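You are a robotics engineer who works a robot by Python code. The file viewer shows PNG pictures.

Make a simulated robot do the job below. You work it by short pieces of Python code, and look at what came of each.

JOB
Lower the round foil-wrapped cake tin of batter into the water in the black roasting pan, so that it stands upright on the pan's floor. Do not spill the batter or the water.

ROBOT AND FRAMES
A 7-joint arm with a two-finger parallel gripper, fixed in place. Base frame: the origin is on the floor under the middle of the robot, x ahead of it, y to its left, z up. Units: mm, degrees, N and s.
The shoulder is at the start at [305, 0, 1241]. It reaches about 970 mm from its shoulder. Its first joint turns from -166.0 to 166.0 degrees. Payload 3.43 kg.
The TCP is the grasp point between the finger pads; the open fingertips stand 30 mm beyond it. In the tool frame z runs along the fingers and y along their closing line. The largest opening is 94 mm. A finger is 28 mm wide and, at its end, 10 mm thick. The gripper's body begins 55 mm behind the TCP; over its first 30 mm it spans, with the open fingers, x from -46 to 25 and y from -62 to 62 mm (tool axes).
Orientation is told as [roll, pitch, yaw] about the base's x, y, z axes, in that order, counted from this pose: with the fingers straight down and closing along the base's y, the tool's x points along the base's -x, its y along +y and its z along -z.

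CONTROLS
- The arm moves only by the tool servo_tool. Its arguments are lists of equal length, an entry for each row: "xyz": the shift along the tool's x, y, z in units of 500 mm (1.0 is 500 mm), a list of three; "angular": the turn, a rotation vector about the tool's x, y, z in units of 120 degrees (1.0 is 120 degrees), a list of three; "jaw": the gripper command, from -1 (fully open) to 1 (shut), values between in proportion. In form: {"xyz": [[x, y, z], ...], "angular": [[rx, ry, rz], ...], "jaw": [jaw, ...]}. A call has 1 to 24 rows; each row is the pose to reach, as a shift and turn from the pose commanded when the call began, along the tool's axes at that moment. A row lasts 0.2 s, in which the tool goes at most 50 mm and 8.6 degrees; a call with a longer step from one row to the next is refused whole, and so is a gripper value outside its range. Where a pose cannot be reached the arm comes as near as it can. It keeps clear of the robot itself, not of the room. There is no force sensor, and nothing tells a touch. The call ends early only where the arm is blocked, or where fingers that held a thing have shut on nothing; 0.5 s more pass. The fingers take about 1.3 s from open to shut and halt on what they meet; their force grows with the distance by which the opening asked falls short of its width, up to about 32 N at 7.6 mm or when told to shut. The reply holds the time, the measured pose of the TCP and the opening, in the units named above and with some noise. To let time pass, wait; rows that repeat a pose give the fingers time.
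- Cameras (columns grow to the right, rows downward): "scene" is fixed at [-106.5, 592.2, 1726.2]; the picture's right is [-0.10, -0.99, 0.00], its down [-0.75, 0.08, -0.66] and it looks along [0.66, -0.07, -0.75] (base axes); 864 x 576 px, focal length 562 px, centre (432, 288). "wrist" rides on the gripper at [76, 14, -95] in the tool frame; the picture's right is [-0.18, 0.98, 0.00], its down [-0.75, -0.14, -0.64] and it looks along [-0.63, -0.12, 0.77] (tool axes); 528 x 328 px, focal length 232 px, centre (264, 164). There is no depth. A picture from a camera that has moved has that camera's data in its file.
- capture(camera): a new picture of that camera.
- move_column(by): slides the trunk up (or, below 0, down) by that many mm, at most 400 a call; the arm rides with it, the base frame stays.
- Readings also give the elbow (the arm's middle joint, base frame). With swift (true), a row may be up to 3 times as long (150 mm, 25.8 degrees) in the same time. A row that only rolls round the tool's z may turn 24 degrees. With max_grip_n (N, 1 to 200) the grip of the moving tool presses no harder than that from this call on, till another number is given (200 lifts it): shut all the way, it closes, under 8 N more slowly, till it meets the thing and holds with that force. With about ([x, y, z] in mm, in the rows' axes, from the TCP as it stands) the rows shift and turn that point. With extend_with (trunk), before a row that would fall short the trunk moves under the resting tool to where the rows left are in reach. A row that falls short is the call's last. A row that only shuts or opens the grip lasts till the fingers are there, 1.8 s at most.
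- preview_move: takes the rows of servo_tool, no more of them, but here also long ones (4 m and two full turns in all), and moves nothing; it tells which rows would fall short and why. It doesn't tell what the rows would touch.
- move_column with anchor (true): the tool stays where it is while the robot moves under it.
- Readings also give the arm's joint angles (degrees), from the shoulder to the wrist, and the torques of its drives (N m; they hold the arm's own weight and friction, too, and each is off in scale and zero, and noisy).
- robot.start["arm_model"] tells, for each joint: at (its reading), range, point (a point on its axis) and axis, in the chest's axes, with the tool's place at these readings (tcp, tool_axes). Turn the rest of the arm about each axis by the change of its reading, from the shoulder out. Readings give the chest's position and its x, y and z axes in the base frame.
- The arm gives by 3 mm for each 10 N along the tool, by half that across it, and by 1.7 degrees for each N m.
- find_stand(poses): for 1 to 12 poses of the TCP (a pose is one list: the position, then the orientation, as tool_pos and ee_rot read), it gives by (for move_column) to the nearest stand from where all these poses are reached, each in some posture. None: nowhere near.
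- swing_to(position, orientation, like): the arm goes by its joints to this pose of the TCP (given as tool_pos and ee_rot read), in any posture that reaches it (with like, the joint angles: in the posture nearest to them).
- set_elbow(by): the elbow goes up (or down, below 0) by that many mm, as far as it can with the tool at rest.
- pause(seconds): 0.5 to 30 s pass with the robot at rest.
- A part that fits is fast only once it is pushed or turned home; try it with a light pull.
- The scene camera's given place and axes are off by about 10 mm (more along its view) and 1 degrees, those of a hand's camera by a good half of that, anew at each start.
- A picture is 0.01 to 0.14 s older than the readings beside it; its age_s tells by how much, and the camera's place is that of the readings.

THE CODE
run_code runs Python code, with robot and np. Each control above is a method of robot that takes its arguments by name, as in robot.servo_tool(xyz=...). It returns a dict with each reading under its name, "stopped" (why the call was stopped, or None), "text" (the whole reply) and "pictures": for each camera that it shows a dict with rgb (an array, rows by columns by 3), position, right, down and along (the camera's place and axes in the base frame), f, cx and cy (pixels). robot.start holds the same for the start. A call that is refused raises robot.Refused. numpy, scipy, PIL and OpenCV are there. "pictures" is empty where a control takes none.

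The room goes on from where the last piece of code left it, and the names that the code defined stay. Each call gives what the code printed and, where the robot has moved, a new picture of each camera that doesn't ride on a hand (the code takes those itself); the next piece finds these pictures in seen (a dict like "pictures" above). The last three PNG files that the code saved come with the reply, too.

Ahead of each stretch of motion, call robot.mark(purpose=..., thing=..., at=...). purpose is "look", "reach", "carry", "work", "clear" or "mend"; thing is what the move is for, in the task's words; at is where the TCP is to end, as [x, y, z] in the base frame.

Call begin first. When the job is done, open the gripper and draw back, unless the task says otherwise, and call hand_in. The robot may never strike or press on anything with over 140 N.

Request:
begin()

```text
The code runs in /workdir/runs/start0.
clock: 0.0
tool_pos: [158.0, 477.5, 1249.6]
ee_rot: [-0.1, 0.0, 0.0]
width: 94.3
joint angles: [-152.2, 95.3, 63.0, 101.4, -101.5, -115.2, 46.9]
joint torques: [0.82, 20.96, -8.78, -0.9, -0.13, 0.05, 0.11]
elbow: [-31.8, 217.6, 1297.5]
trunk travel left (down, up): [-356.0, 134.0]
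chest position: [307.3, 0.7, 1240.4]
chest axes: [[1.0, 0.0004, -0.0006], [-0.0004, 1.0, -0.001], [0.0006, 0.001, 1.0]]
at 0 s; pictures: scene
```

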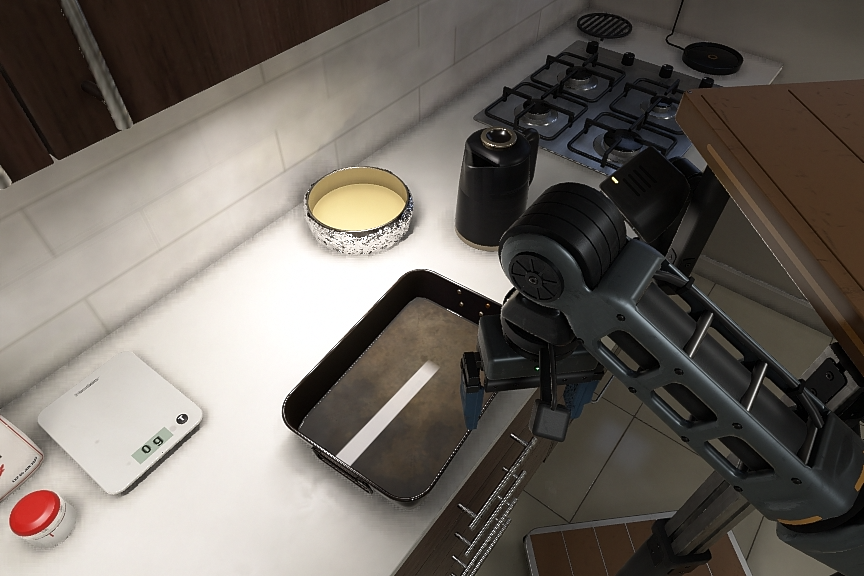

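```python
import numpy as np, cv2
from PIL import Image
print({k:v for k,v in robot.start.items() if k not in('pictures',)})
s=robot.capture(camera='scene'); w=robot.capture(camera='wrist')
S=s['pictures']['scene']; W=w['pictures']['wrist']
for p in (S,W): print({k:v for k,v in p.items() if k!='rgb'})
Image.fromarray(S['rgb']).resize((1728,1152),Image.LANCZOS).save('s.png')
Image.fromarray(W['rgb']).resize((1584,984),Image.LANCZOS).save('w.png')
Image.fromarray(S['rgb'][150:270,280:440]).resize((1280,960),Image.BICUBIC).save('tin.png')
```

```text
{'stopped': None, 'text': 'clock: 0.0\ntool_pos: [158.0, 477.5, 1249.6]\nee_rot: [-0.1, 0.0, 0.0]\nwidth: 94.3\njoint angles: [-152.2, 95.3, 63.0, 101.4, -101.5, -115.2, 46.9]\njoint torques: [0.82, 20.96, -8.78, -0.9, -0.13, 0.05, 0.11]\nelbow: [-31.8, 217.6, 1297.5]\ntrunk travel left (down, up): [-356.0, 134.0]\nchest position: [307.3, 0.7, 1240.4]\nchest axes: [[1.0, 0.0004, -0.0006], [-0.0004, 1.0, -0.001], [0.0006, 0.001, 1.0]]', 'clock': 0.0, 'tool_pos': [158.0, 477.5, 1249.6], 'ee_rot': [-0.1, 0.0, 0.0], 'width': 94.3, 'joint angles': [-152.2, 95.3, 63.0, 101.4, -101.5, -115.2, 46.9], 'joint torques': [0.82, 20.96, -8.78, -0.9, -0.13, 0.05, 0.11], 'elbow': [-31.8, 217.6, 1297.5], 'trunk travel left (down, up)': [-356.0, 134.0], 'chest position': [307.3, 0.7, 1240.4], 'chest axes': [[1.0, 0.0004, -0.0006], [-0.0004, 1.0, -0.001], [0.0006, 0.001, 1.0]], 'arm_model': {'at': [-152.25, 95.35, 62.96, 101.41, -101.53, -115.16, 46.95], 'range': [[-164.0, 164.0], [-84.0, 124.0], [-147.0, 147.0], [2.0, 147.0], [-164.0, 164.0], [-115.0, 115.0], [-172.0, 172.0]], 'point': [[-0.9, -1.4, 101.0], [-0.8, -1.3, 1.0], [-107.3, 54.7, 12.3], [-338.1, 215.4, 56.3], [-297.7, 314.6, 112.1], [-147.8, 475.2, 215.6], [-147.7, 475.3, 145.6]], 'axis':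 [[0.0006, 0.001, -1.0], [0.4657, 0.885, 0.0012], [-0.8812, 0.4635, 0.0931], [0.1388, 0.4419, -0.8862], [0.6174, 0.6611, 0.4264], [0.7309, -0.6825, -0.0003], [0.0007, 0.0011, -1.0]], 'slides': [False, False, False, False, False, False, False], 'tcp': [-147.6, 475.4, 10.6], 'tool_axes': [[-1.0, -0.0003, -0.0007], [-0.0003, 1.0, 0.0011], [0.0007, 0.0011, -1.0]]}}
{'position': array([-106.5,  592.2, 1726.2]), 'right': array([-0.1036, -0.9946,  0.    ]), 'down': array([-0.7469,  0.0778, -0.6604]), 'along': array([ 0.6568, -0.0685, -0.7509]), 'f': 561.7, 'cx': 432.0, 'cy': 288.0, 'age_s': 0.101}
{'position': array([  82.5,  492.4, 1344.6]), 'right': array([ 0.1818,  0.9833, -0.0017]), 'down': array([ 0.7541, -0.1383,  0.642 ]), 'along': array([ 0.631 , -0.118 , -0.7667]), 'f': 231.8, 'cx': 264.0, 'cy': 164.0, 'age_s': 0.114}
at 0 s; pictures: s.png, w.png, tin.png
```

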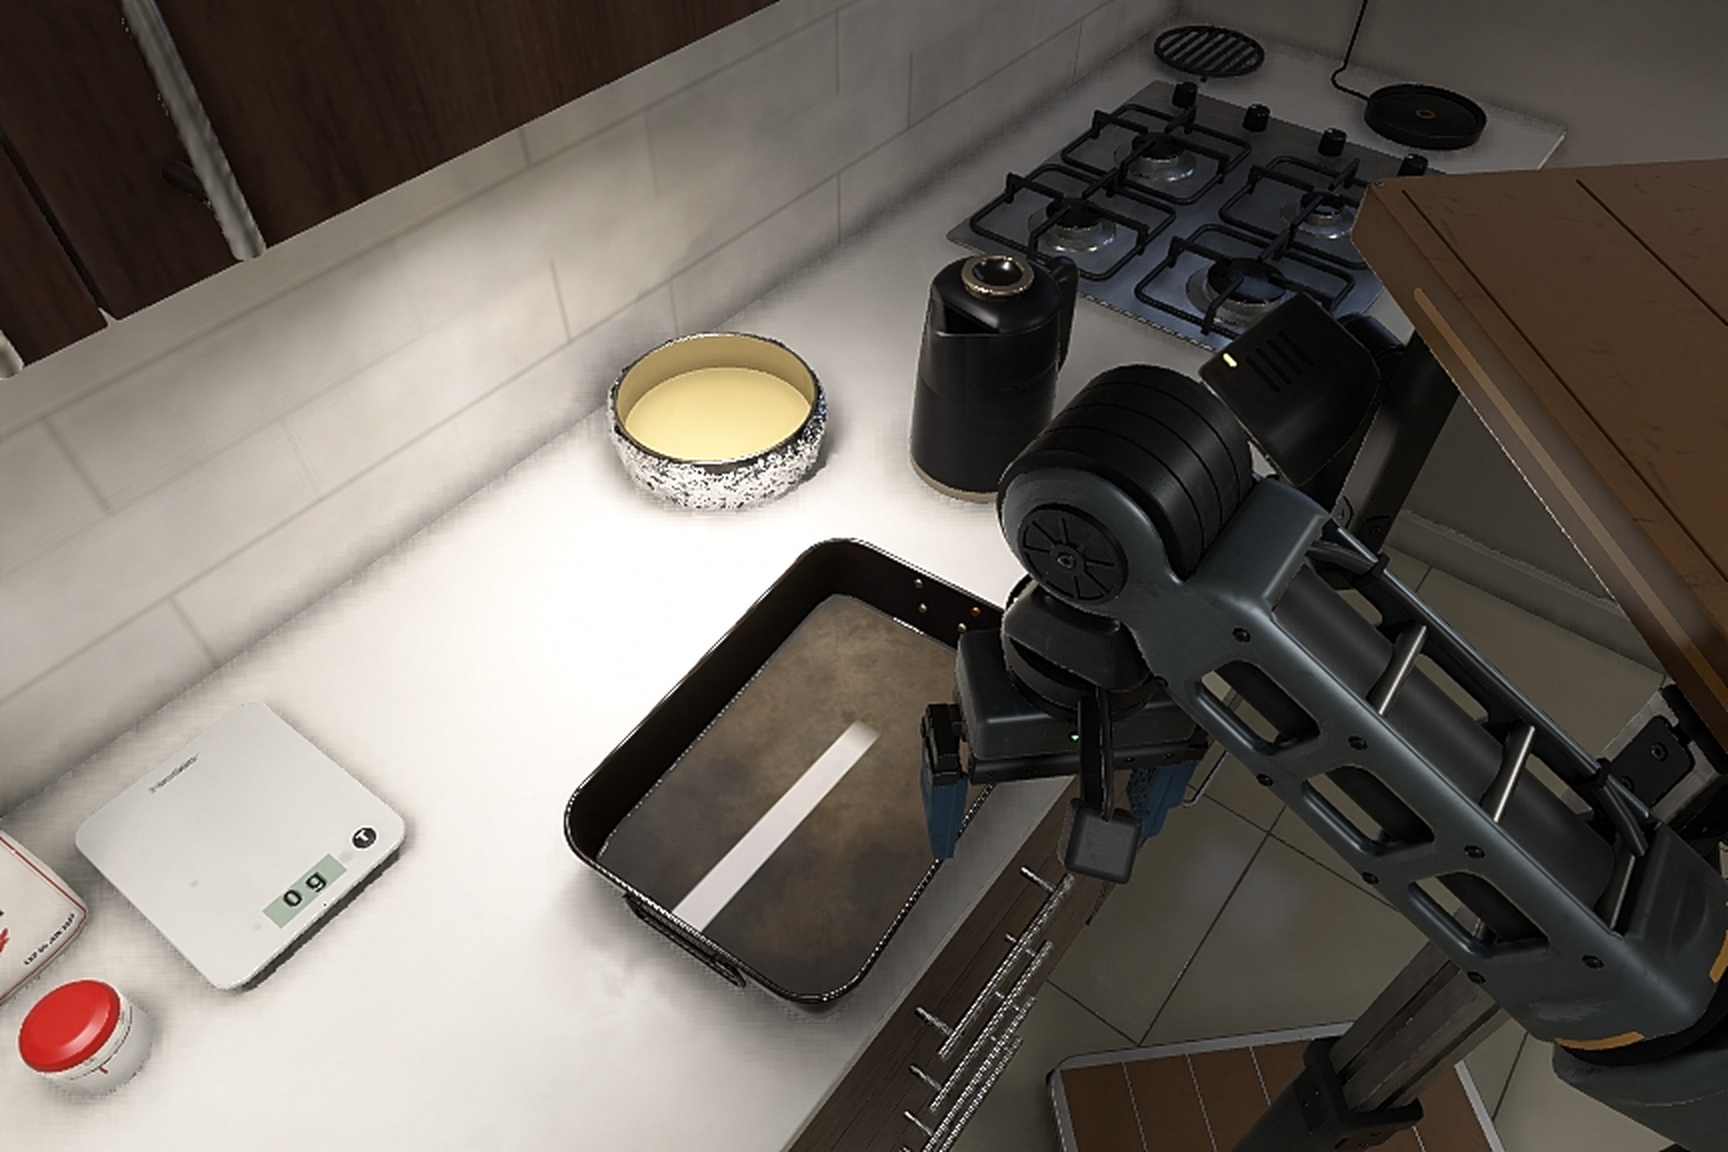

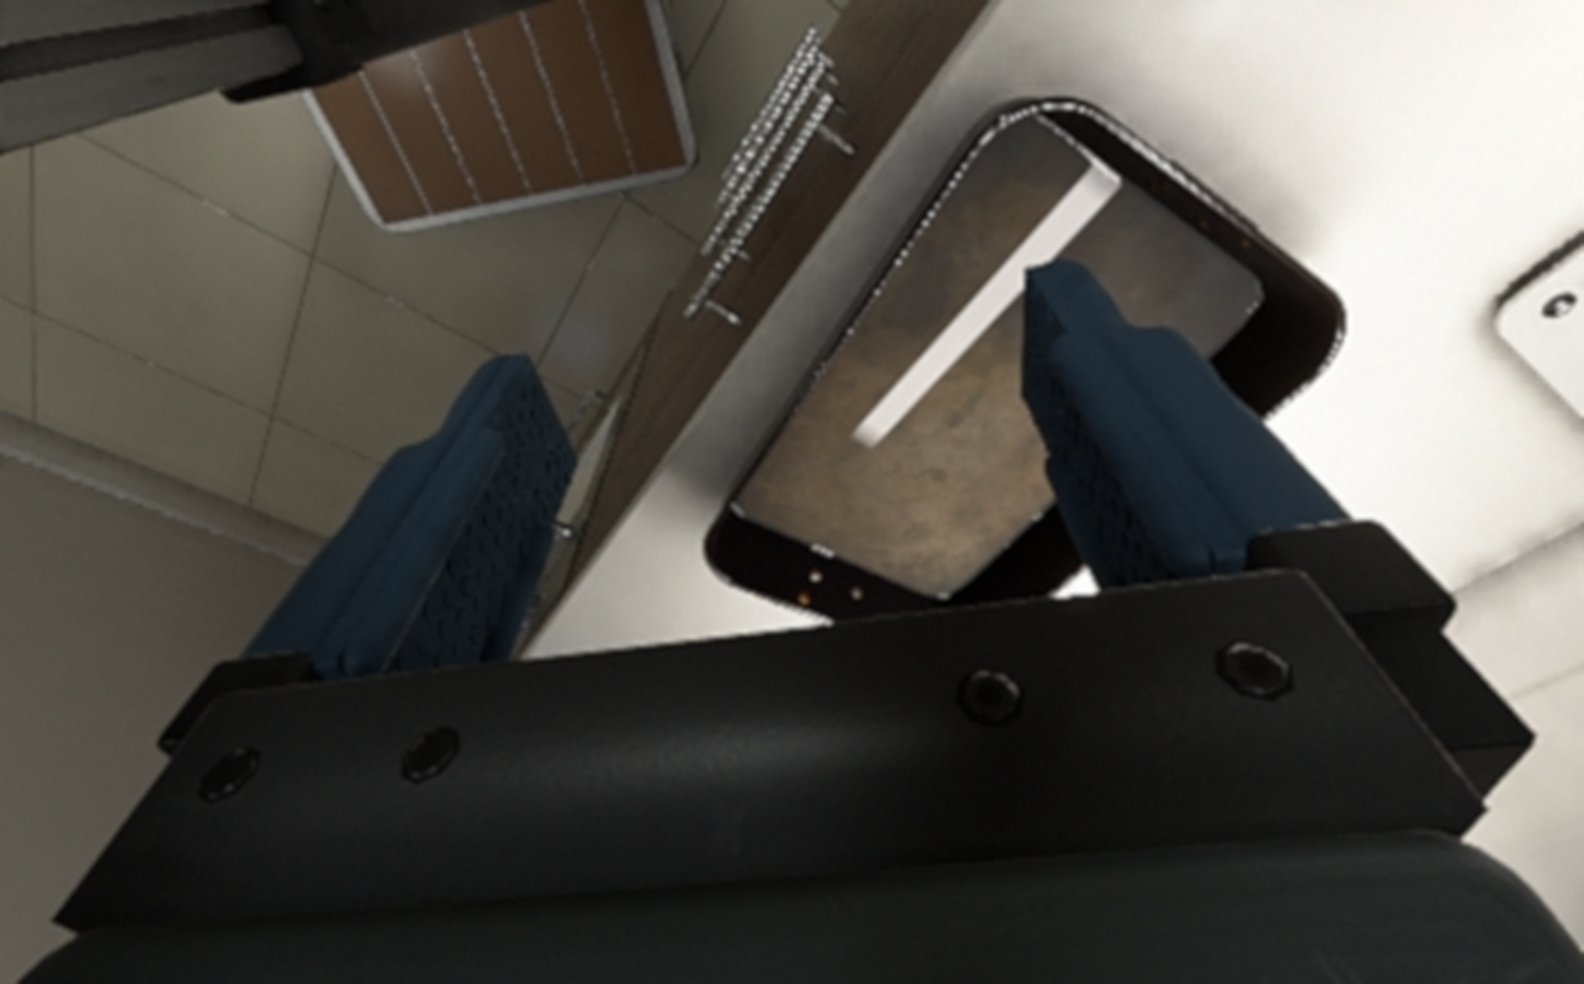

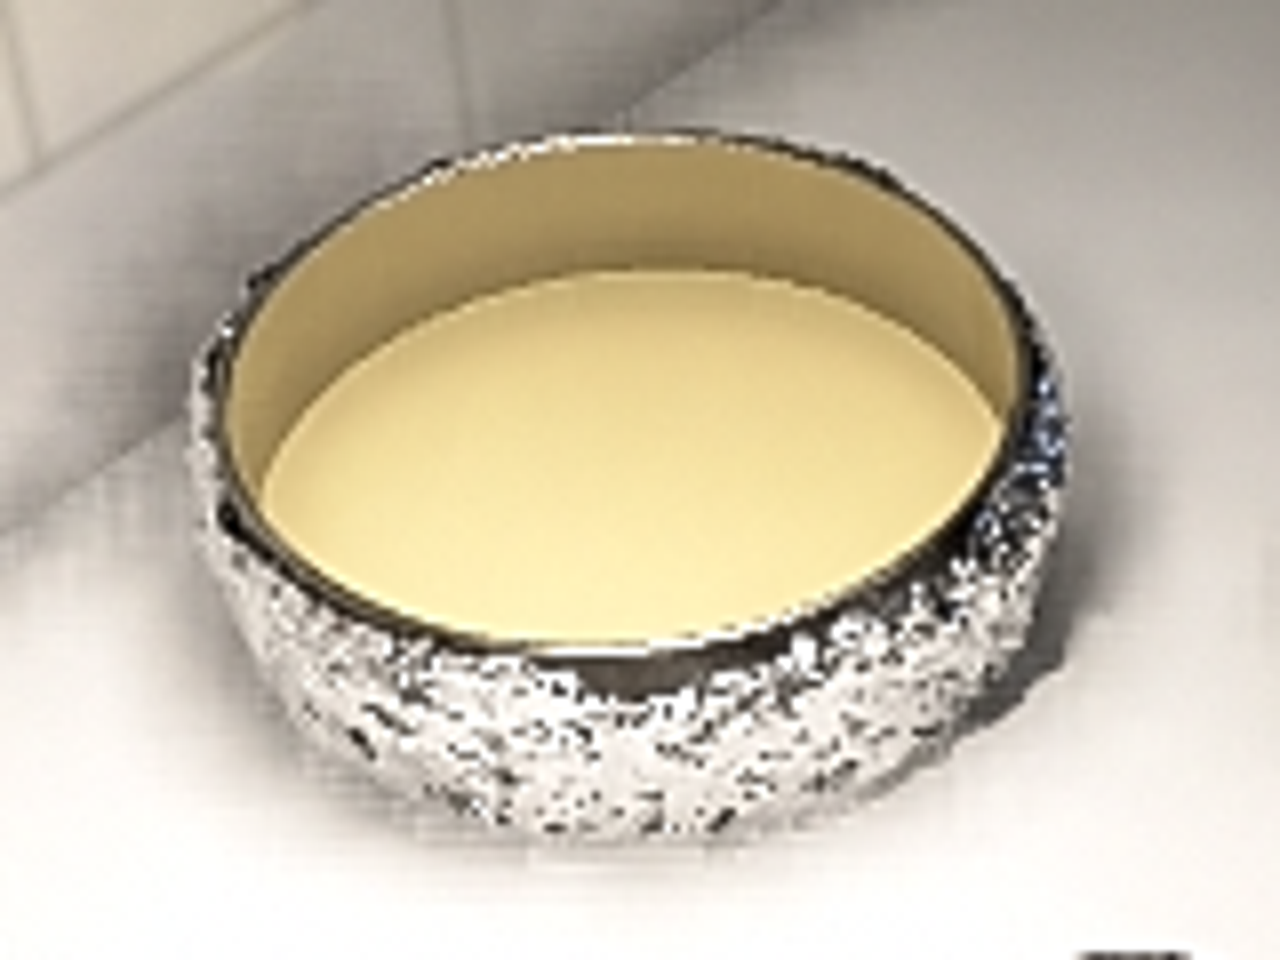

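```python
def ray(P,u,v):
    d=P['along']+P['right']*(u-P['cx'])/P['f']+P['down']*(v-P['cy'])/P['f']
    return np.array(P['position'],float), d/np.linalg.norm(d)
def onz(P,u,v,z):
    o,d=ray(P,u,v); return o+d*(z-o[2])/d[2]
def proj(P,X):
    X=np.atleast_2d(X)-P['position']
    z=X@P['along']
    return np.c_[P['cx']+P['f']*(X@P['right'])/z, P['cy']+P['f']*(X@P['down'])/z]
def tri(*obs):
    A=np.zeros((3,3));b=np.zeros(3);R=[]
    for P,u,v in obs:
        o,d=ray(P,u,v);M=np.eye(3)-np.outer(d,d);A+=M;b+=M@o;R.append((o,M))
    X=np.linalg.solve(A,b)
    return X.round(1),[round(float(np.linalg.norm(M@(X-o))),1) for o,M in R]
print('T',tri((S,364/2,837/2),(W,1559/3,305/3)))
print('riv',tri((S,923/2,607/2),(W,856/3,593/3)))
print('riv',tri((S,962/2,627/2),(W,815/3,577/3)))
print('riv',tri((S,976/2,611/2),(W,804/3,599/3)))
print('water corner',tri((S,838/2,594/2),(W,942/3,598/3)))
print('water corner',tri((S,598/2,857/2),(W,1263/3,297/3)))
Image.fromarray(S['rgb'][250:520,270:520]).resize((1250,1350),Image.BICUBIC).save('pan.png')
Image.fromarray(W['rgb'][20:220,220:460]).resize((1440,1200),Image.BICUBIC).save('wpan.png')
```

```text
T (array([362.6, 939.7, 925.2]), [0.1, 0.1])
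riv (array([552.2, 465.7, 925. ]), [3.1, 3.1])
riv (array([522.5, 433.7, 927.8]), [3.4, 3.4])
riv (array([513.9, 424.9, 959.4]), [3.0, 3.0])
water corner (array([589.6, 542.2, 910.1]), [3.1, 3.1])
water corner (array([328.1, 756.6, 918.2]), [1.3, 1.3])
at 0 s; pictures: pan.png, wpan.png
```

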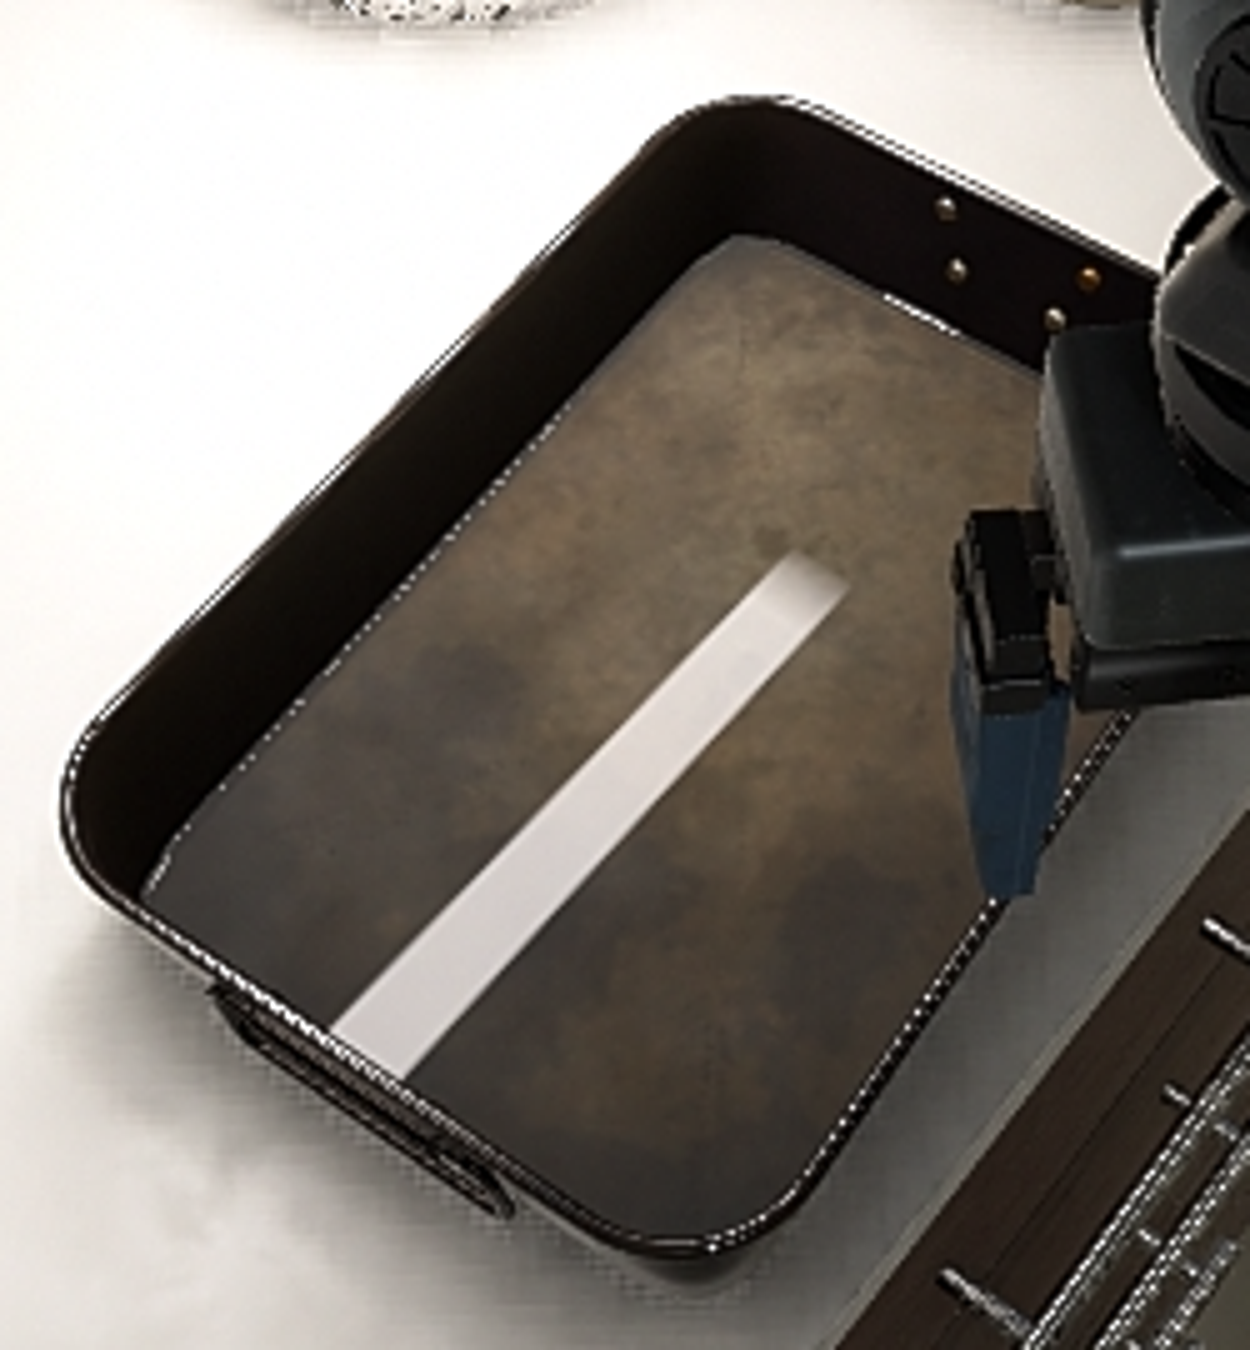

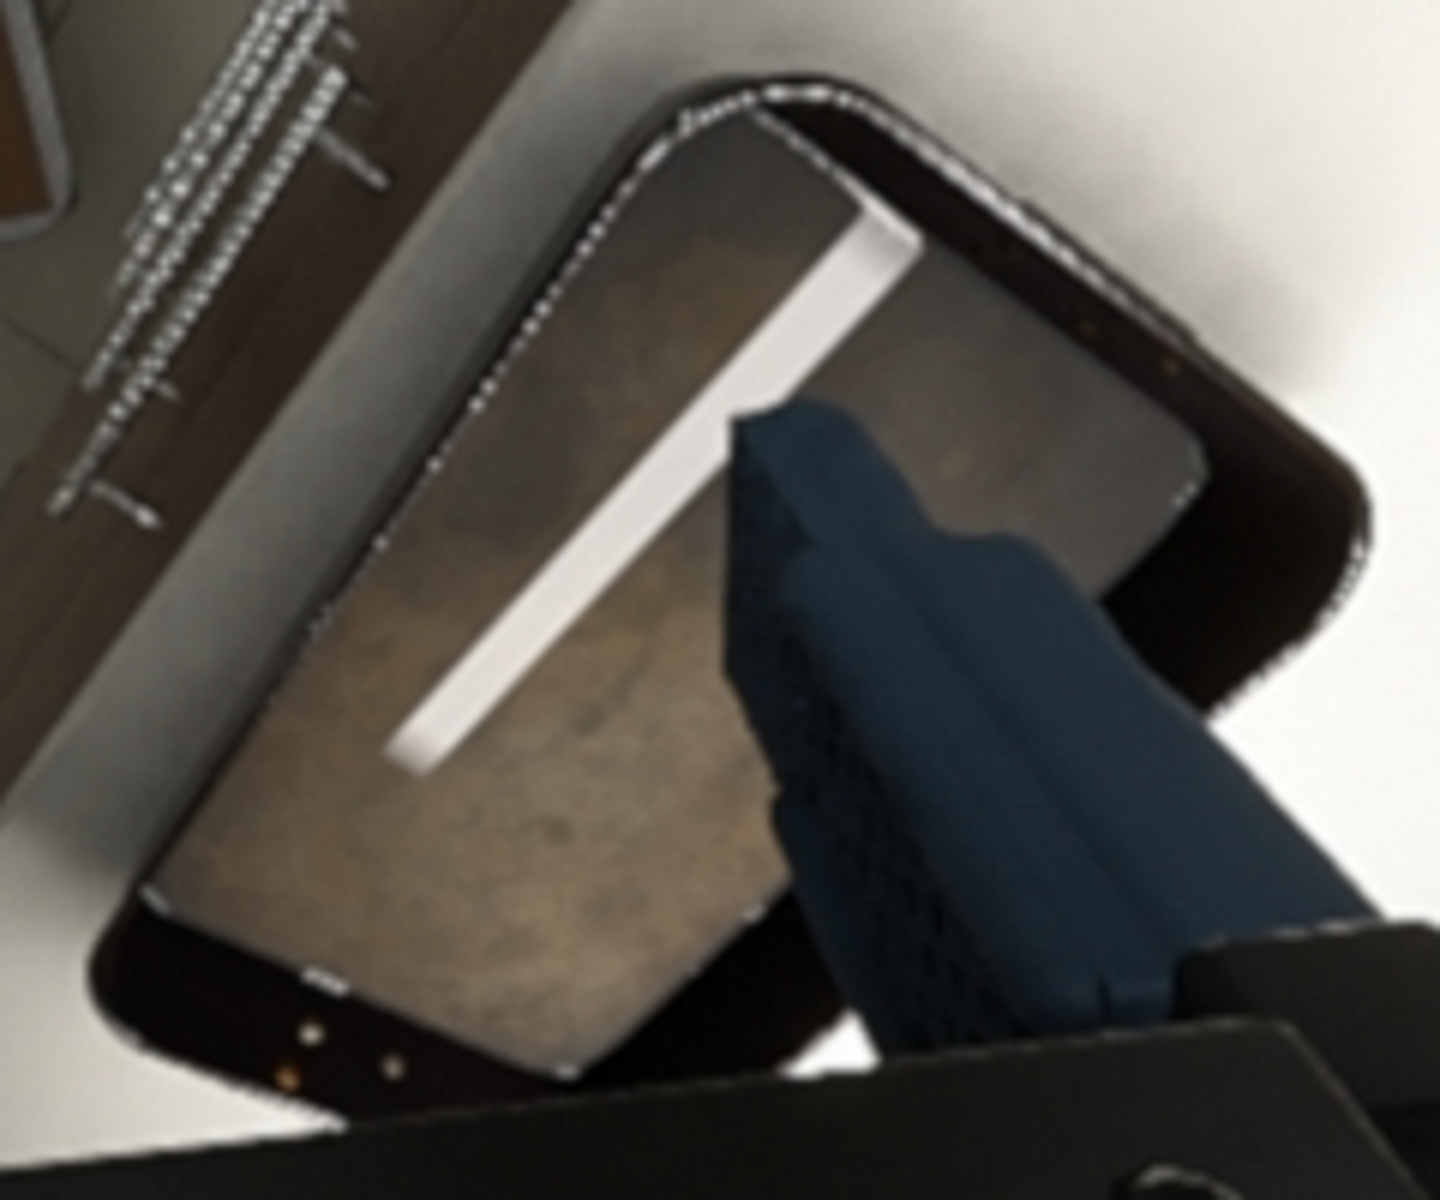

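```python
from scipy.optimize import least_squares
def T8(p): return np.array([[280+(x+0.5)/8-0.5,150+(y+0.5)/8-0.5] for x,y in p])
rim=T8([(222,420),(250,325),(330,240),(430,182),(530,148),(640,137),(760,146),(880,187),(975,265),(1022,350),(1015,440),(960,520),(860,590),(740,635),(620,652),(500,645),(380,612),(280,550),(235,485)])
bat=T8([(263,490),(290,425),(370,352),(470,303),(570,275),(670,268),(780,283),(880,320),(960,378),(1000,428)])
base=T8([(330,745),(420,800),(540,835),(660,838),(780,818),(900,772),(990,700)])
def circ(P,pts,z):
    X=np.array([onz(P,u,v,z) for u,v in pts])[:,:2]
    r=least_squares(lambda p:np.linalg.norm(X-p[:2],axis=1)-p[2],[*X.mean(0),90])
    return r.x.round(1),np.std(r.fun).round(2)
for z in (950,960,970,980): print('rim',z,circ(S,rim,z))
for z in (910,920,930,940): print('bat',z,circ(S,bat,z))
for z in (890,900,910): print('base',z,circ(S,base,z))
def P5(p): return np.array([[270+(x+0.5)/5-0.5,250+(y+0.5)/5-0.5] for x,y in p])
def W6(p): return np.array([[220+(x+0.5)/6-0.5,20+(y+0.5)/6-0.5] for x,y in p])
prS=P5([(68,800),(95,725),(210,605),(320,487),(430,368),(545,250),(650,148),(700,108),(760,98),(820,115),(950,175),(1100,245),(1120,725),(1060,815),(985,915),(900,1040),(810,1175),(760,1228),(700,1248),(630,1232),(500,1155),(380,1075),(230,975),(110,893),(75,850)])
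prW=W6([(650,155),(690,120),(760,95),(820,92),(880,118),(1000,205),(1120,295),(1340,470),(1366,530),(1345,600),(1280,668),(1220,718),(560,290),(480,405),(380,545),(310,640),(95,960),(105,1025),(200,1072),(320,1122)])
def sd(X,p):
    c=p[:2];a=np.radians(p[2]);R=np.array([[np.cos(a),np.sin(a)],[-np.sin(a),np.cos(a)]])
    q=np.abs((X-c)@R.T)-(np.array(p[3:5])-p[5])
    return np.linalg.norm(np.maximum(q,0),axis=1)+np.minimum(q.max(1),0)-p[5]
for z in (960,970,980,990):
  for P,pts in((S,prS),(W,prW)):
    X=np.array([onz(P,u,v,z) for u,v in pts])[:,:2]
    r=least_squares(lambda p:sd(X,p),[400,570,-40,190,130,30]);print(z,r.x.round(1),r.fun.std().round(2))
print('kettle',onz(S,485,240,900),onz(S,498,137,1120))
print('wall',[onz(S,u/2,v/2,900).round() for u,v in[(220,663),(600,410),(1100,70)]])
print('edge',[onz(S,u/2,v/2,900).round() for u,v in[(785,1150),(1060,790)]],[onz(W,u/3,v/3,900).round() for u,v in[(1000,0),(530,650)]])
for z in(1350,1400,1450):print('cab',z,[onz(S,u/2,v/2,z).round() for u,v in[(20,365),(780,0)]])
```

```text
rim 950 (array([847.1, 653.1, 106.9]), np.float64(0.84))
rim 960 (array([834.8, 652.3, 105.5]), np.float64(0.83))
rim 970 (array([822.5, 651.5, 104.1]), np.float64(0.82))
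rim 980 (array([810.3, 650.7, 102.8]), np.float64(0.81))
bat 910 (array([842.4, 655. , 103.6]), np.float64(0.77))
bat 920 (array([830.8, 654.2, 102.4]), np.float64(0.76))
bat 930 (array([819.2, 653.4, 101.1]), np.float64(0.75))
bat 940 (array([807.6, 652.7,  99.8]), np.float64(0.74))
base 890 (array([843.8, 649.9, 110.6]), np.float64(0.32))
base 900 (array([832.5, 649.2, 109.3]), np.float64(0.31))
base 910 (array([821.1, 648.5, 108. ]), np.float64(0.31))
960 [399.4 568.5 -39.6 190.7 132.5  43.7] 0.86
960 [398.8 568.6 -40.7 198.8 136.9  44.6] 0.69
970 [392.8 568.8 -39.6 188.2 130.8  43.2] 0.85
970 [390.6 566.6 -40.7 193.6 133.3  43.4] 0.67
980 [386.2 569.1 -39.6 185.7 129.1  42.6] 0.84
980 [382.4 564.6 -40.7 188.4 129.8  42.3] 0.65
990 [379.6 569.4 -39.6 183.3 127.3  42. ] 0.82
990 [374.2 562.7 -40.7 183.3 126.2  41.1] 0.64
kettle [739.19347103 391.14770706 900.        ] [ 787.32533296  374.10690456 1120.        ]
wall [array([ 572., 1115.,  900.]), array([894., 787., 900.]), array([1664.,   23.,  900.])]
edge [array([108., 623., 900.]), array([361., 378., 900.])] [array([138., 592., 900.]), array([609., 120., 900.])]
cab 1350 [array([ 419.,  991., 1350.]), array([ 849.,  561., 1350.])]
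cab 1400 [array([ 349.,  938., 1400.]), array([ 722.,  565., 1400.])]
cab 1450 [array([ 279.,  885., 1450.]), array([ 595.,  569., 1450.])]
at 0 s; pictures: none, as the robot has not moved
```

```python
from scipy.spatial.transform import Rotation as Rot, Slerp
R0=np.diag([-1.,1,-1])
def Rof(rpy): return Rot.from_euler('xyz',rpy,degrees=True).as_matrix()@R0
cmd={'p':np.array([158.0,477.5,1249.6]),'R':Rof([0,0,0])}
def rows(poses,jaws,base=None):
    b=base or cmd
    xyz=[(b['R'].T@(np.array(p)-b['p'])/500).tolist() for p,R in poses]
    ang=[(Rot.from_matrix(b['R'].T@R).as_rotvec(degrees=True)/120).tolist() for p,R in poses]
    return dict(xyz=xyz,angular=ang,jaw=[float(j) for j in jaws])
def jaw(w): return 1-2*w/94.
def mj(t): return 10*t**3-15*t**4+6*t**5
def ss(t): return 3*t**2-2*t**3
C=np.array([826,651.])
for phi in(-128,-120,-112,-100):
    g=C+103.5*np.array([np.cos(np.radians(phi)),np.sin(np.radians(phi))]);psi=phi+90
    r=robot.preview_move(**rows([([*g,1080],Rof([0,0,psi])),([*g,955],Rof([0,0,psi]))],[0,0]))
    print(phi,g.round(),r['text'])
    print(robot.find_stand(poses=[[*g,955,0,0,psi],[*g,1080,0,0,psi],[440,480,960,0,0,35]])['text'])
kb=np.array([(910,455),(920,475),(945,493),(975,501),(995,501)])/2
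print(circ(S,kb,905))
for z in (1100,1120,1140,1160):print(onz(S,498.5,137,z))
Image.fromarray(S['rgb'][110:270,430:570]).resize((980,1120),Image.BICUBIC).save('k.png')
```

```text
-128 [762. 569.] would fall short: row 1, 2 (row 1: the arm would meet the robot's body; short by 585.0 mm and 35.0 degrees; another posture of the arm reaches the last pose; with extend_with the robot looks for a place from which the rows are in reach)
by: None
-120 [774. 561.] would fall short: row 1, 2 (row 1: the arm would meet the robot's body; short by 595.0 mm and 27.0 degrees; another posture of the arm reaches the last pose; with extend_with the robot looks for a place from which the rows are in reach)
by: None
-112 [787. 555.] would fall short: row 1, 2 (row 1: the arm would meet the robot's body; short by 606.0 mm and 20.0 degrees; another posture of the arm reaches the last pose; with extend_with the robot looks for a place from which the rows are in reach)
by: None
-100 [808. 549.] would fall short: row 1, 2 (row 1: the arm would meet the robot's body; short by 630.0 mm and 9.0 degrees; another posture of the arm reaches the last pose; with extend_with the robot looks for a place from which the rows are in reach)
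by: None
(array([777.4, 373. ,  77.1]), np.float64(0.13))
[ 816.71406866  365.94455842 1100.        ]
[ 787.22783204  373.17085805 1120.        ]
[ 757.74159542  380.39715769 1140.        ]
[ 728.2553588   387.62345732 1160.        ]
at 0 s; pictures: scene, k.png
```

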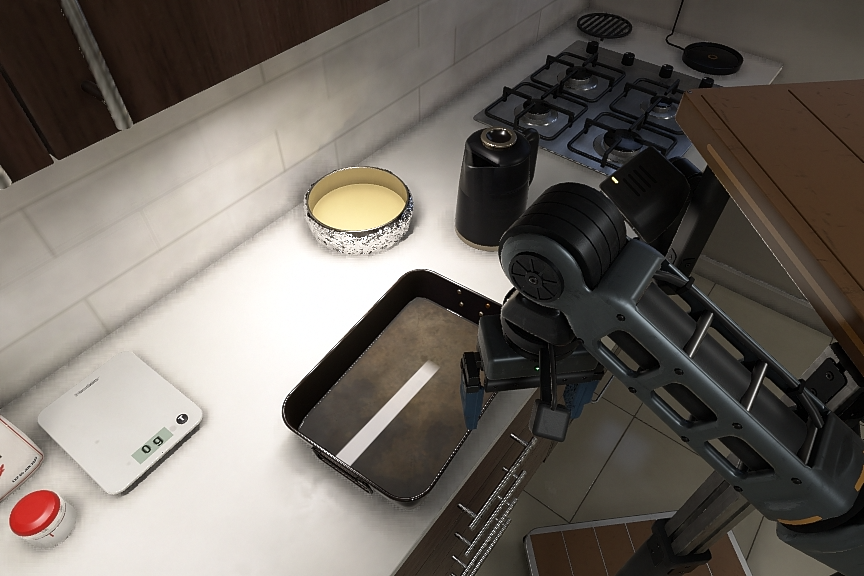

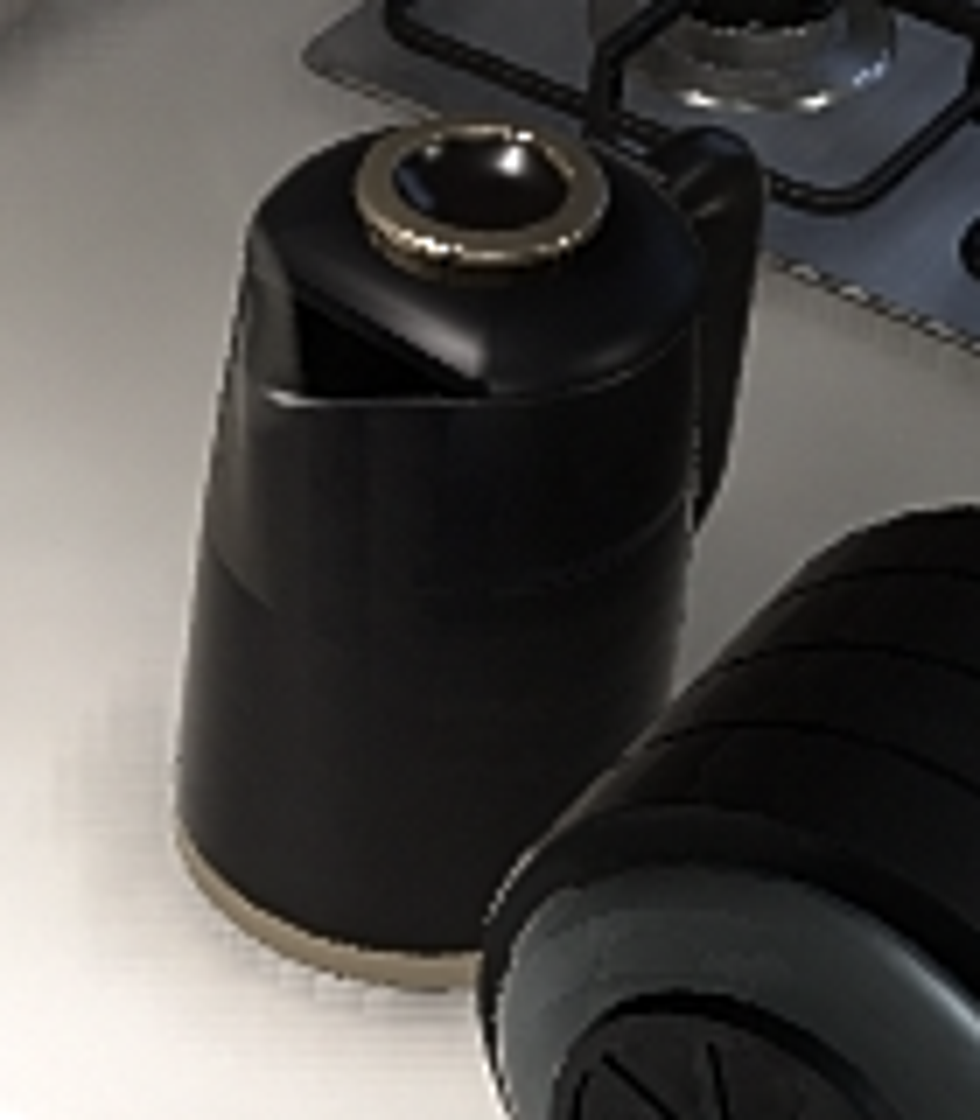

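```python
im=S['rgb'][60:576,480:864].astype(float)
Image.fromarray((255*(im/255)**0.55).astype('uint8')).resize((1152,1548),Image.BICUBIC).save('body.png')
phi=-125;g=C+103.5*np.array([np.cos(np.radians(phi)),np.sin(np.radians(phi))]);psi=phi+90
for ps in [[*g,955,0,0,psi],[*g,1080,0,0,psi],[440,480,960,0,0,35],[463,499,960,0,0,50],[303,633,960,0,0,-130],[303,633,960,0,0,50],[440,480,1080,0,0,35]]:
    print(np.round(ps),robot.find_stand(poses=[[float(x) for x in ps]])['text'])
for via in ([158,477,1100],[250,520,1100],[300,600,1150],[380,560,1100],[380,560,1180]):
    r=robot.preview_move(**rows([(via,Rof([0,0,-10])),([*g,1080],Rof([0,0,psi])),([*g,955],Rof([0,0,psi]))],[0,0,0]))
    print(via,r['text'])
```

```text
[767. 566. 955.   0.   0. -35.] by: None
[ 767.  566. 1080.    0.    0.  -35.] by: None
[440 480 960   0   0  35] by: 0.0
[463 499 960   0   0  50] by: 0.0
[ 303  633  960    0    0 -130] by: 0.0
[303 633 960   0   0  50] by: 0.0
[ 440  480 1080    0    0   35] by: 0.0
[158, 477, 1100] would fall short: row 2, 3 (row 2: the arm would meet the robot's body; short by 544.0 mm and 22.0 degrees; another posture of the arm reaches the last pose; with extend_with the robot looks for a place from which the rows are in reach)
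[250, 520, 1100] would fall short: row 1, 2, 3 (row 1: the arm would meet the robot's body; short by 80.0 mm and 4.0 degrees; another posture of the arm reaches the last pose; with extend_with the robot looks for a place from which the rows are in reach)
[300, 600, 1150] would fall short: row 1, 2, 3 (row 1: the arm would meet the robot's body; short by 171.0 mm and 8.0 degrees; another posture of the arm reaches the last pose; with extend_with the robot looks for a place from which the rows are in reach)
[380, 560, 1100] would fall short: row 1, 2, 3 (row 1: the arm would meet the robot's body; short by 224.0 mm and 8.0 degrees; another posture of the arm reaches the last pose; with extend_with the robot looks for a place from which the rows are in reach)
[380, 560, 1180] would fall short: row 1, 2, 3 (row 1: the arm would meet the robot's body; short by 210.0 mm and 8.0 degrees; another posture of the arm reaches the last pose; with extend_with the robot looks for a place from which the rows are in reach)
at 0 s; pictures: scene, body.png
```

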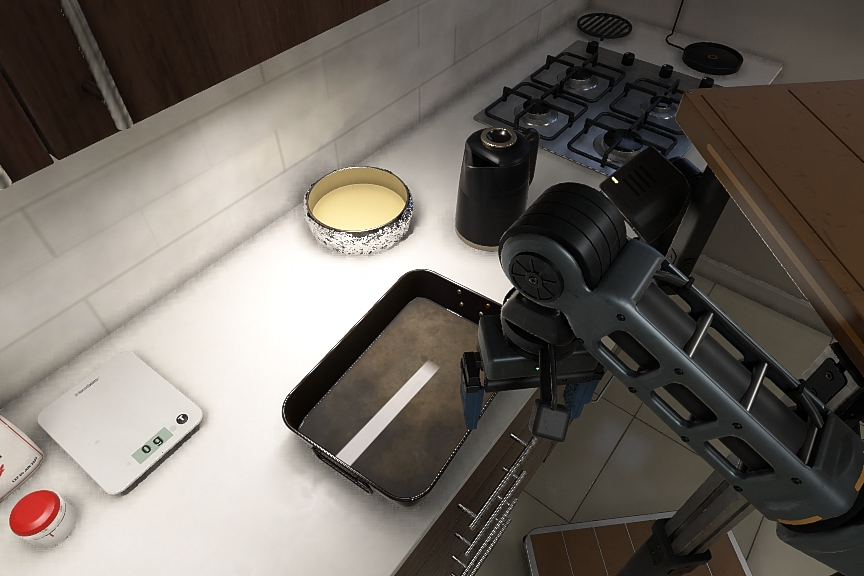

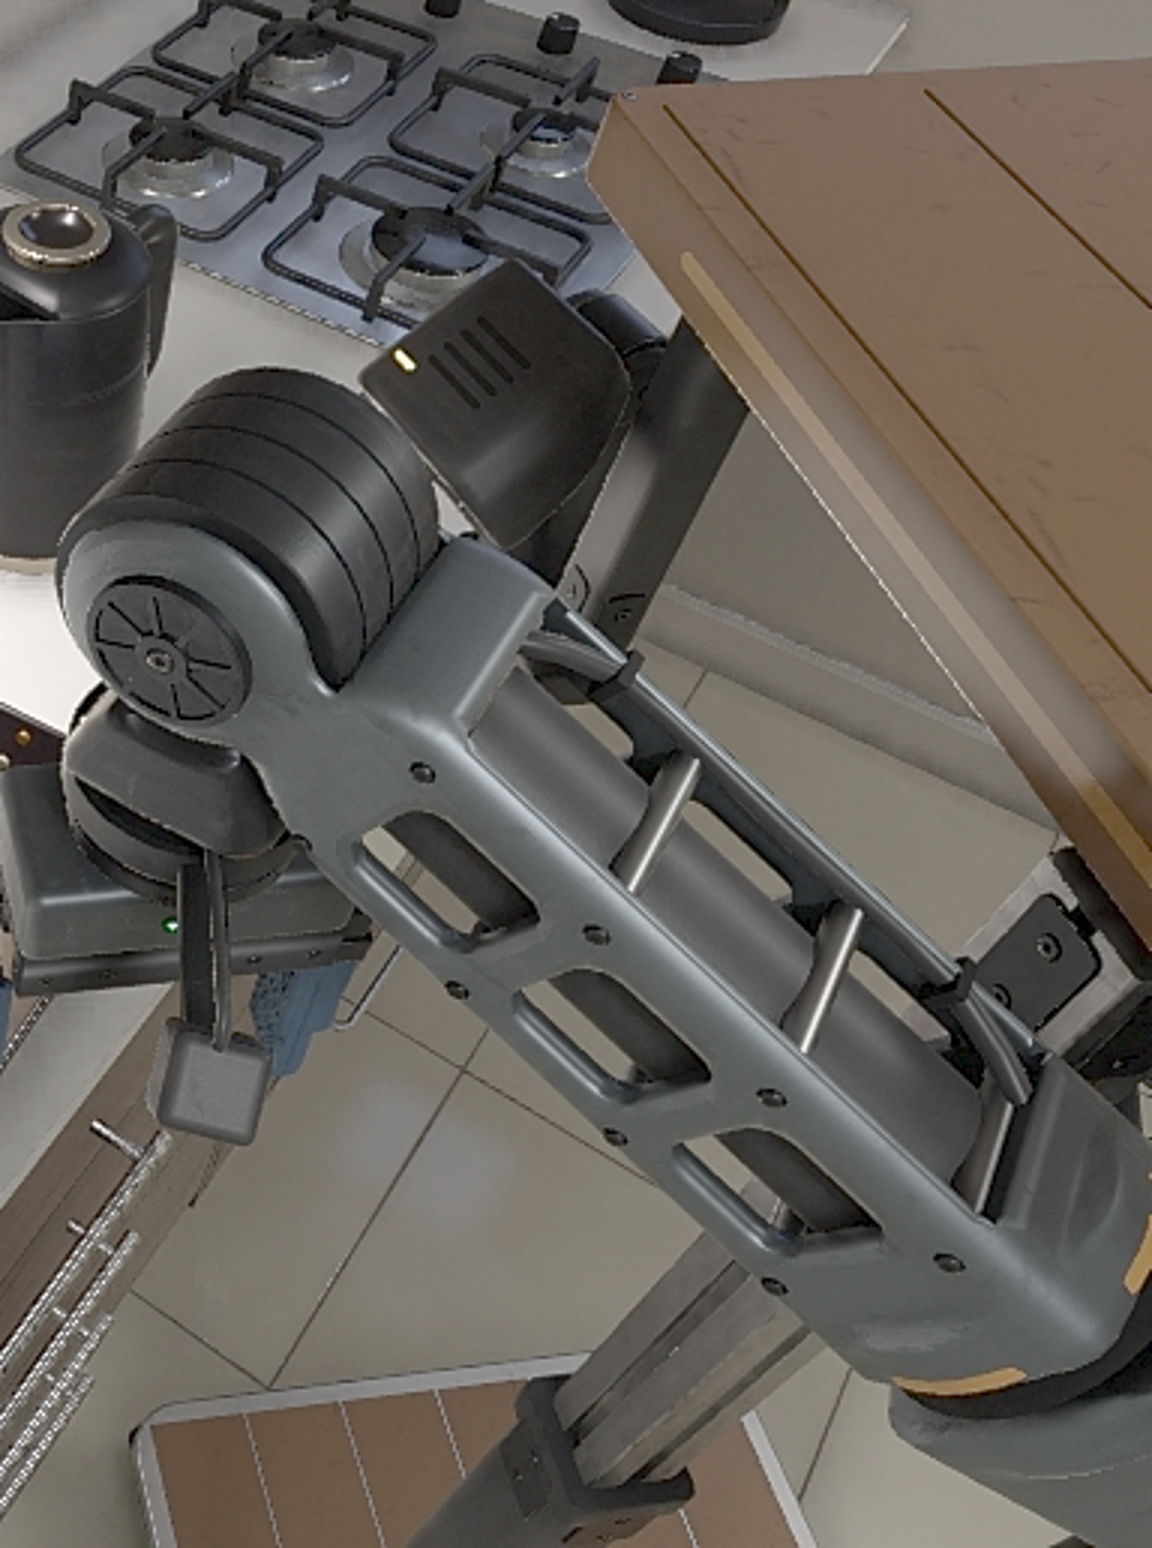

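```python
def pv(*pts):
    ps=[(p[:3],Rof([0,0,p[3]] if len(p)==4 else (p[3:] if len(p)==6 else [0,0,0]))) for p in pts]
    r=robot.preview_move(**rows(ps,[0]*len(ps)))
    return r
r=pv([380,477,1250]);print(r)
for pts in [[[158,477,1000]],[[158,700,1250]],[[158,700,1100]],[[158,700,1100],[400,700,1100]],[[158,477,1000],[500,477,1000]],[[158,477,900],[600,477,900]],[[158,477,800],[600,477,800]],[[158,477,700],[600,477,700]],[[158,600,1050],[600,600,1050]],[[158,350,1100]],[[158,350,1000],[600,350,1000]],[[0,477,1250]],[[158,477,1000],[158,200,1000],[600,200,1000]]]:
    print(pts,pv(*pts)['text'][:170])
```

```text
{'stopped': None, 'text': "would fall short: row 1 (row 1: the arm would meet the robot's body; short by 182.0 mm and 0.0 degrees; another posture of the arm reaches the last pose; with extend_with the robot looks for a place from which the rows are in reach)", 'would fall short': "row 1 (row 1: the arm would meet the robot's body; short by 182.0 mm and 0.0 degrees; another posture of the arm reaches the last pose; with extend_with the robot looks for a place from which the rows are in reach)", 'pictures': {}}
[[158, 477, 1000]] every row is in reach
[[158, 700, 1250]] would fall short: row 1 (row 1: the arm would meet the robot's body; short by 188.0 mm and 0.0 degrees; another posture of the arm reaches the last pose; with extend_with
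[[158, 700, 1100]] would fall short: row 1 (row 1: the arm would meet the robot's body; short by 211.0 mm and 0.0 degrees; another posture of the arm reaches the last pose; with extend_with
[[158, 700, 1100], [400, 700, 1100]] would fall short: row 1, 2 (row 1: the arm would meet the robot's body; short by 211.0 mm and 0.0 degrees; another posture of the arm reaches the last pose; with extend_w
[[158, 477, 1000], [500, 477, 1000]] would fall short: row 2 (row 2: the arm would meet the robot's body; short by 265.0 mm and 0.0 degrees; another posture of the arm reaches the last pose; with extend_with
[[158, 477, 900], [600, 477, 900]] would fall short: row 2 (row 2: the arm would meet the robot's body; short by 392.0 mm and 0.0 degrees; another posture of the arm reaches the last pose; with extend_with
[[158, 477, 800], [600, 477, 800]] would fall short: row 2 (row 2: the arm would meet the robot's body; short by 427.0 mm and 0.0 degrees; another posture of the arm reaches the last pose; with extend_with
[[158, 477, 700], [600, 477, 700]] would fall short: row 1, 2 (row 1: the arm would meet the robot's body; short by 37.0 mm and 0.0 degrees; another posture of the arm reaches the last pose; with extend_wi
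[[158, 600, 1050], [600, 600, 1050]] would fall short: row 1, 2 (row 1: the arm would meet the robot's body; short by 116.0 mm and 0.0 degrees; another posture of the arm reaches the last pose; with extend_w
[[158, 350, 1100]] would fall short: row 1 (row 1: the arm would meet the robot's body; short by 111.0 mm and 0.0 degrees; the last pose is in reach with the trunk moved by -200.0 mm; with 
[[158, 350, 1000], [600, 350, 1000]] would fall short: row 1, 2 (row 1: the arm would meet the robot's body; short by 164.0 mm and 0.0 degrees; another posture of the arm reaches the last pose; with extend_w
[[0, 477, 1250]] would fall short: row 1 (row 1: the arm would meet the robot's body; short by 105.0 mm and 0.0 degrees; the last pose is in reach with the trunk moved by 50.0 mm; with ex
[[158, 477, 1000], [158, 200, 1000], [600, 200, 1000]] would fall short: row 2, 3 (row 2: the arm would meet the robot's body; short by 231.0 mm and 0.0 degrees; another posture of the arm reaches the last pose; with extend_w
at 0 s; pictures: scene
```

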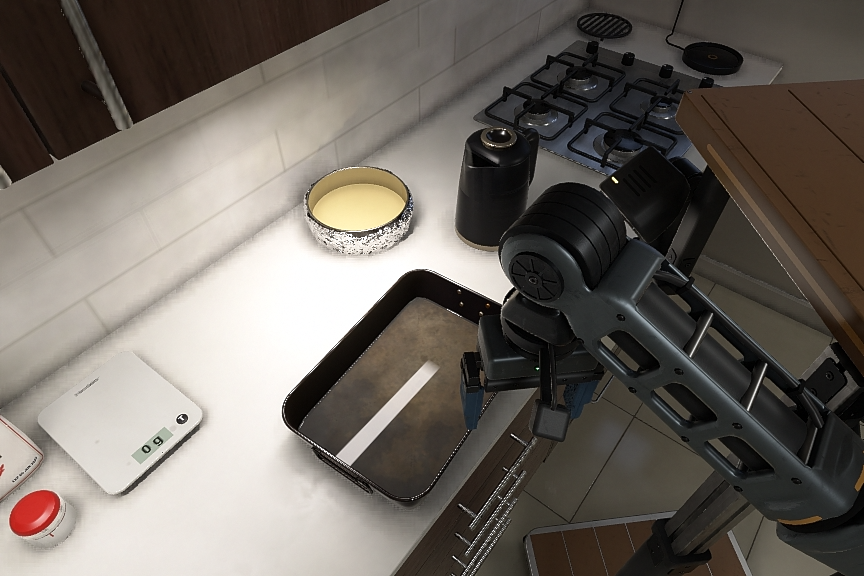

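```python
import time
def fs(*p):
    return robot.find_stand(poses=[[float(x) for x in p]])['by']
t=time.time()
ys=list(range(420,-421,-60))
print('     ',' '.join(f'{y:5d}' for y in ys))
for x in (-150,-60,20,90,160,240):
    print(f'{x:5d}',' '.join(f'{str(fs(x,y,850,0,0,0)):>5}' for y in ys),round(time.time()-t))
```

```text
420   360   300   240   180   120    60     0   -60  -120  -180  -240  -300  -360  -420
 -150 -100.0   0.0   0.0   0.0   0.0   0.0 100.0 100.0 100.0   0.0   0.0   0.0   0.0   0.0 -100.0 2
  -60   0.0   0.0   0.0   0.0   0.0   0.0 100.0  None  None   0.0   0.0   0.0   0.0   0.0   0.0 3
   20   0.0   0.0  None  None   0.0   0.0  None  None  None   0.0   0.0  None  None   0.0   0.0 5
   90   0.0  None  None  None  None   0.0 100.0 100.0 100.0   0.0  None  None  None   0.0   0.0 7
  160   0.0 100.0   0.0  None   0.0 100.0 100.0  None 100.0 100.0   0.0  None  None   0.0   0.0 9
  240   0.0 -100.0   0.0   0.0 100.0 100.0 100.0  None 100.0 100.0 100.0   0.0   0.0 -100.0   0.0 10
at 0 s; pictures: scene
```

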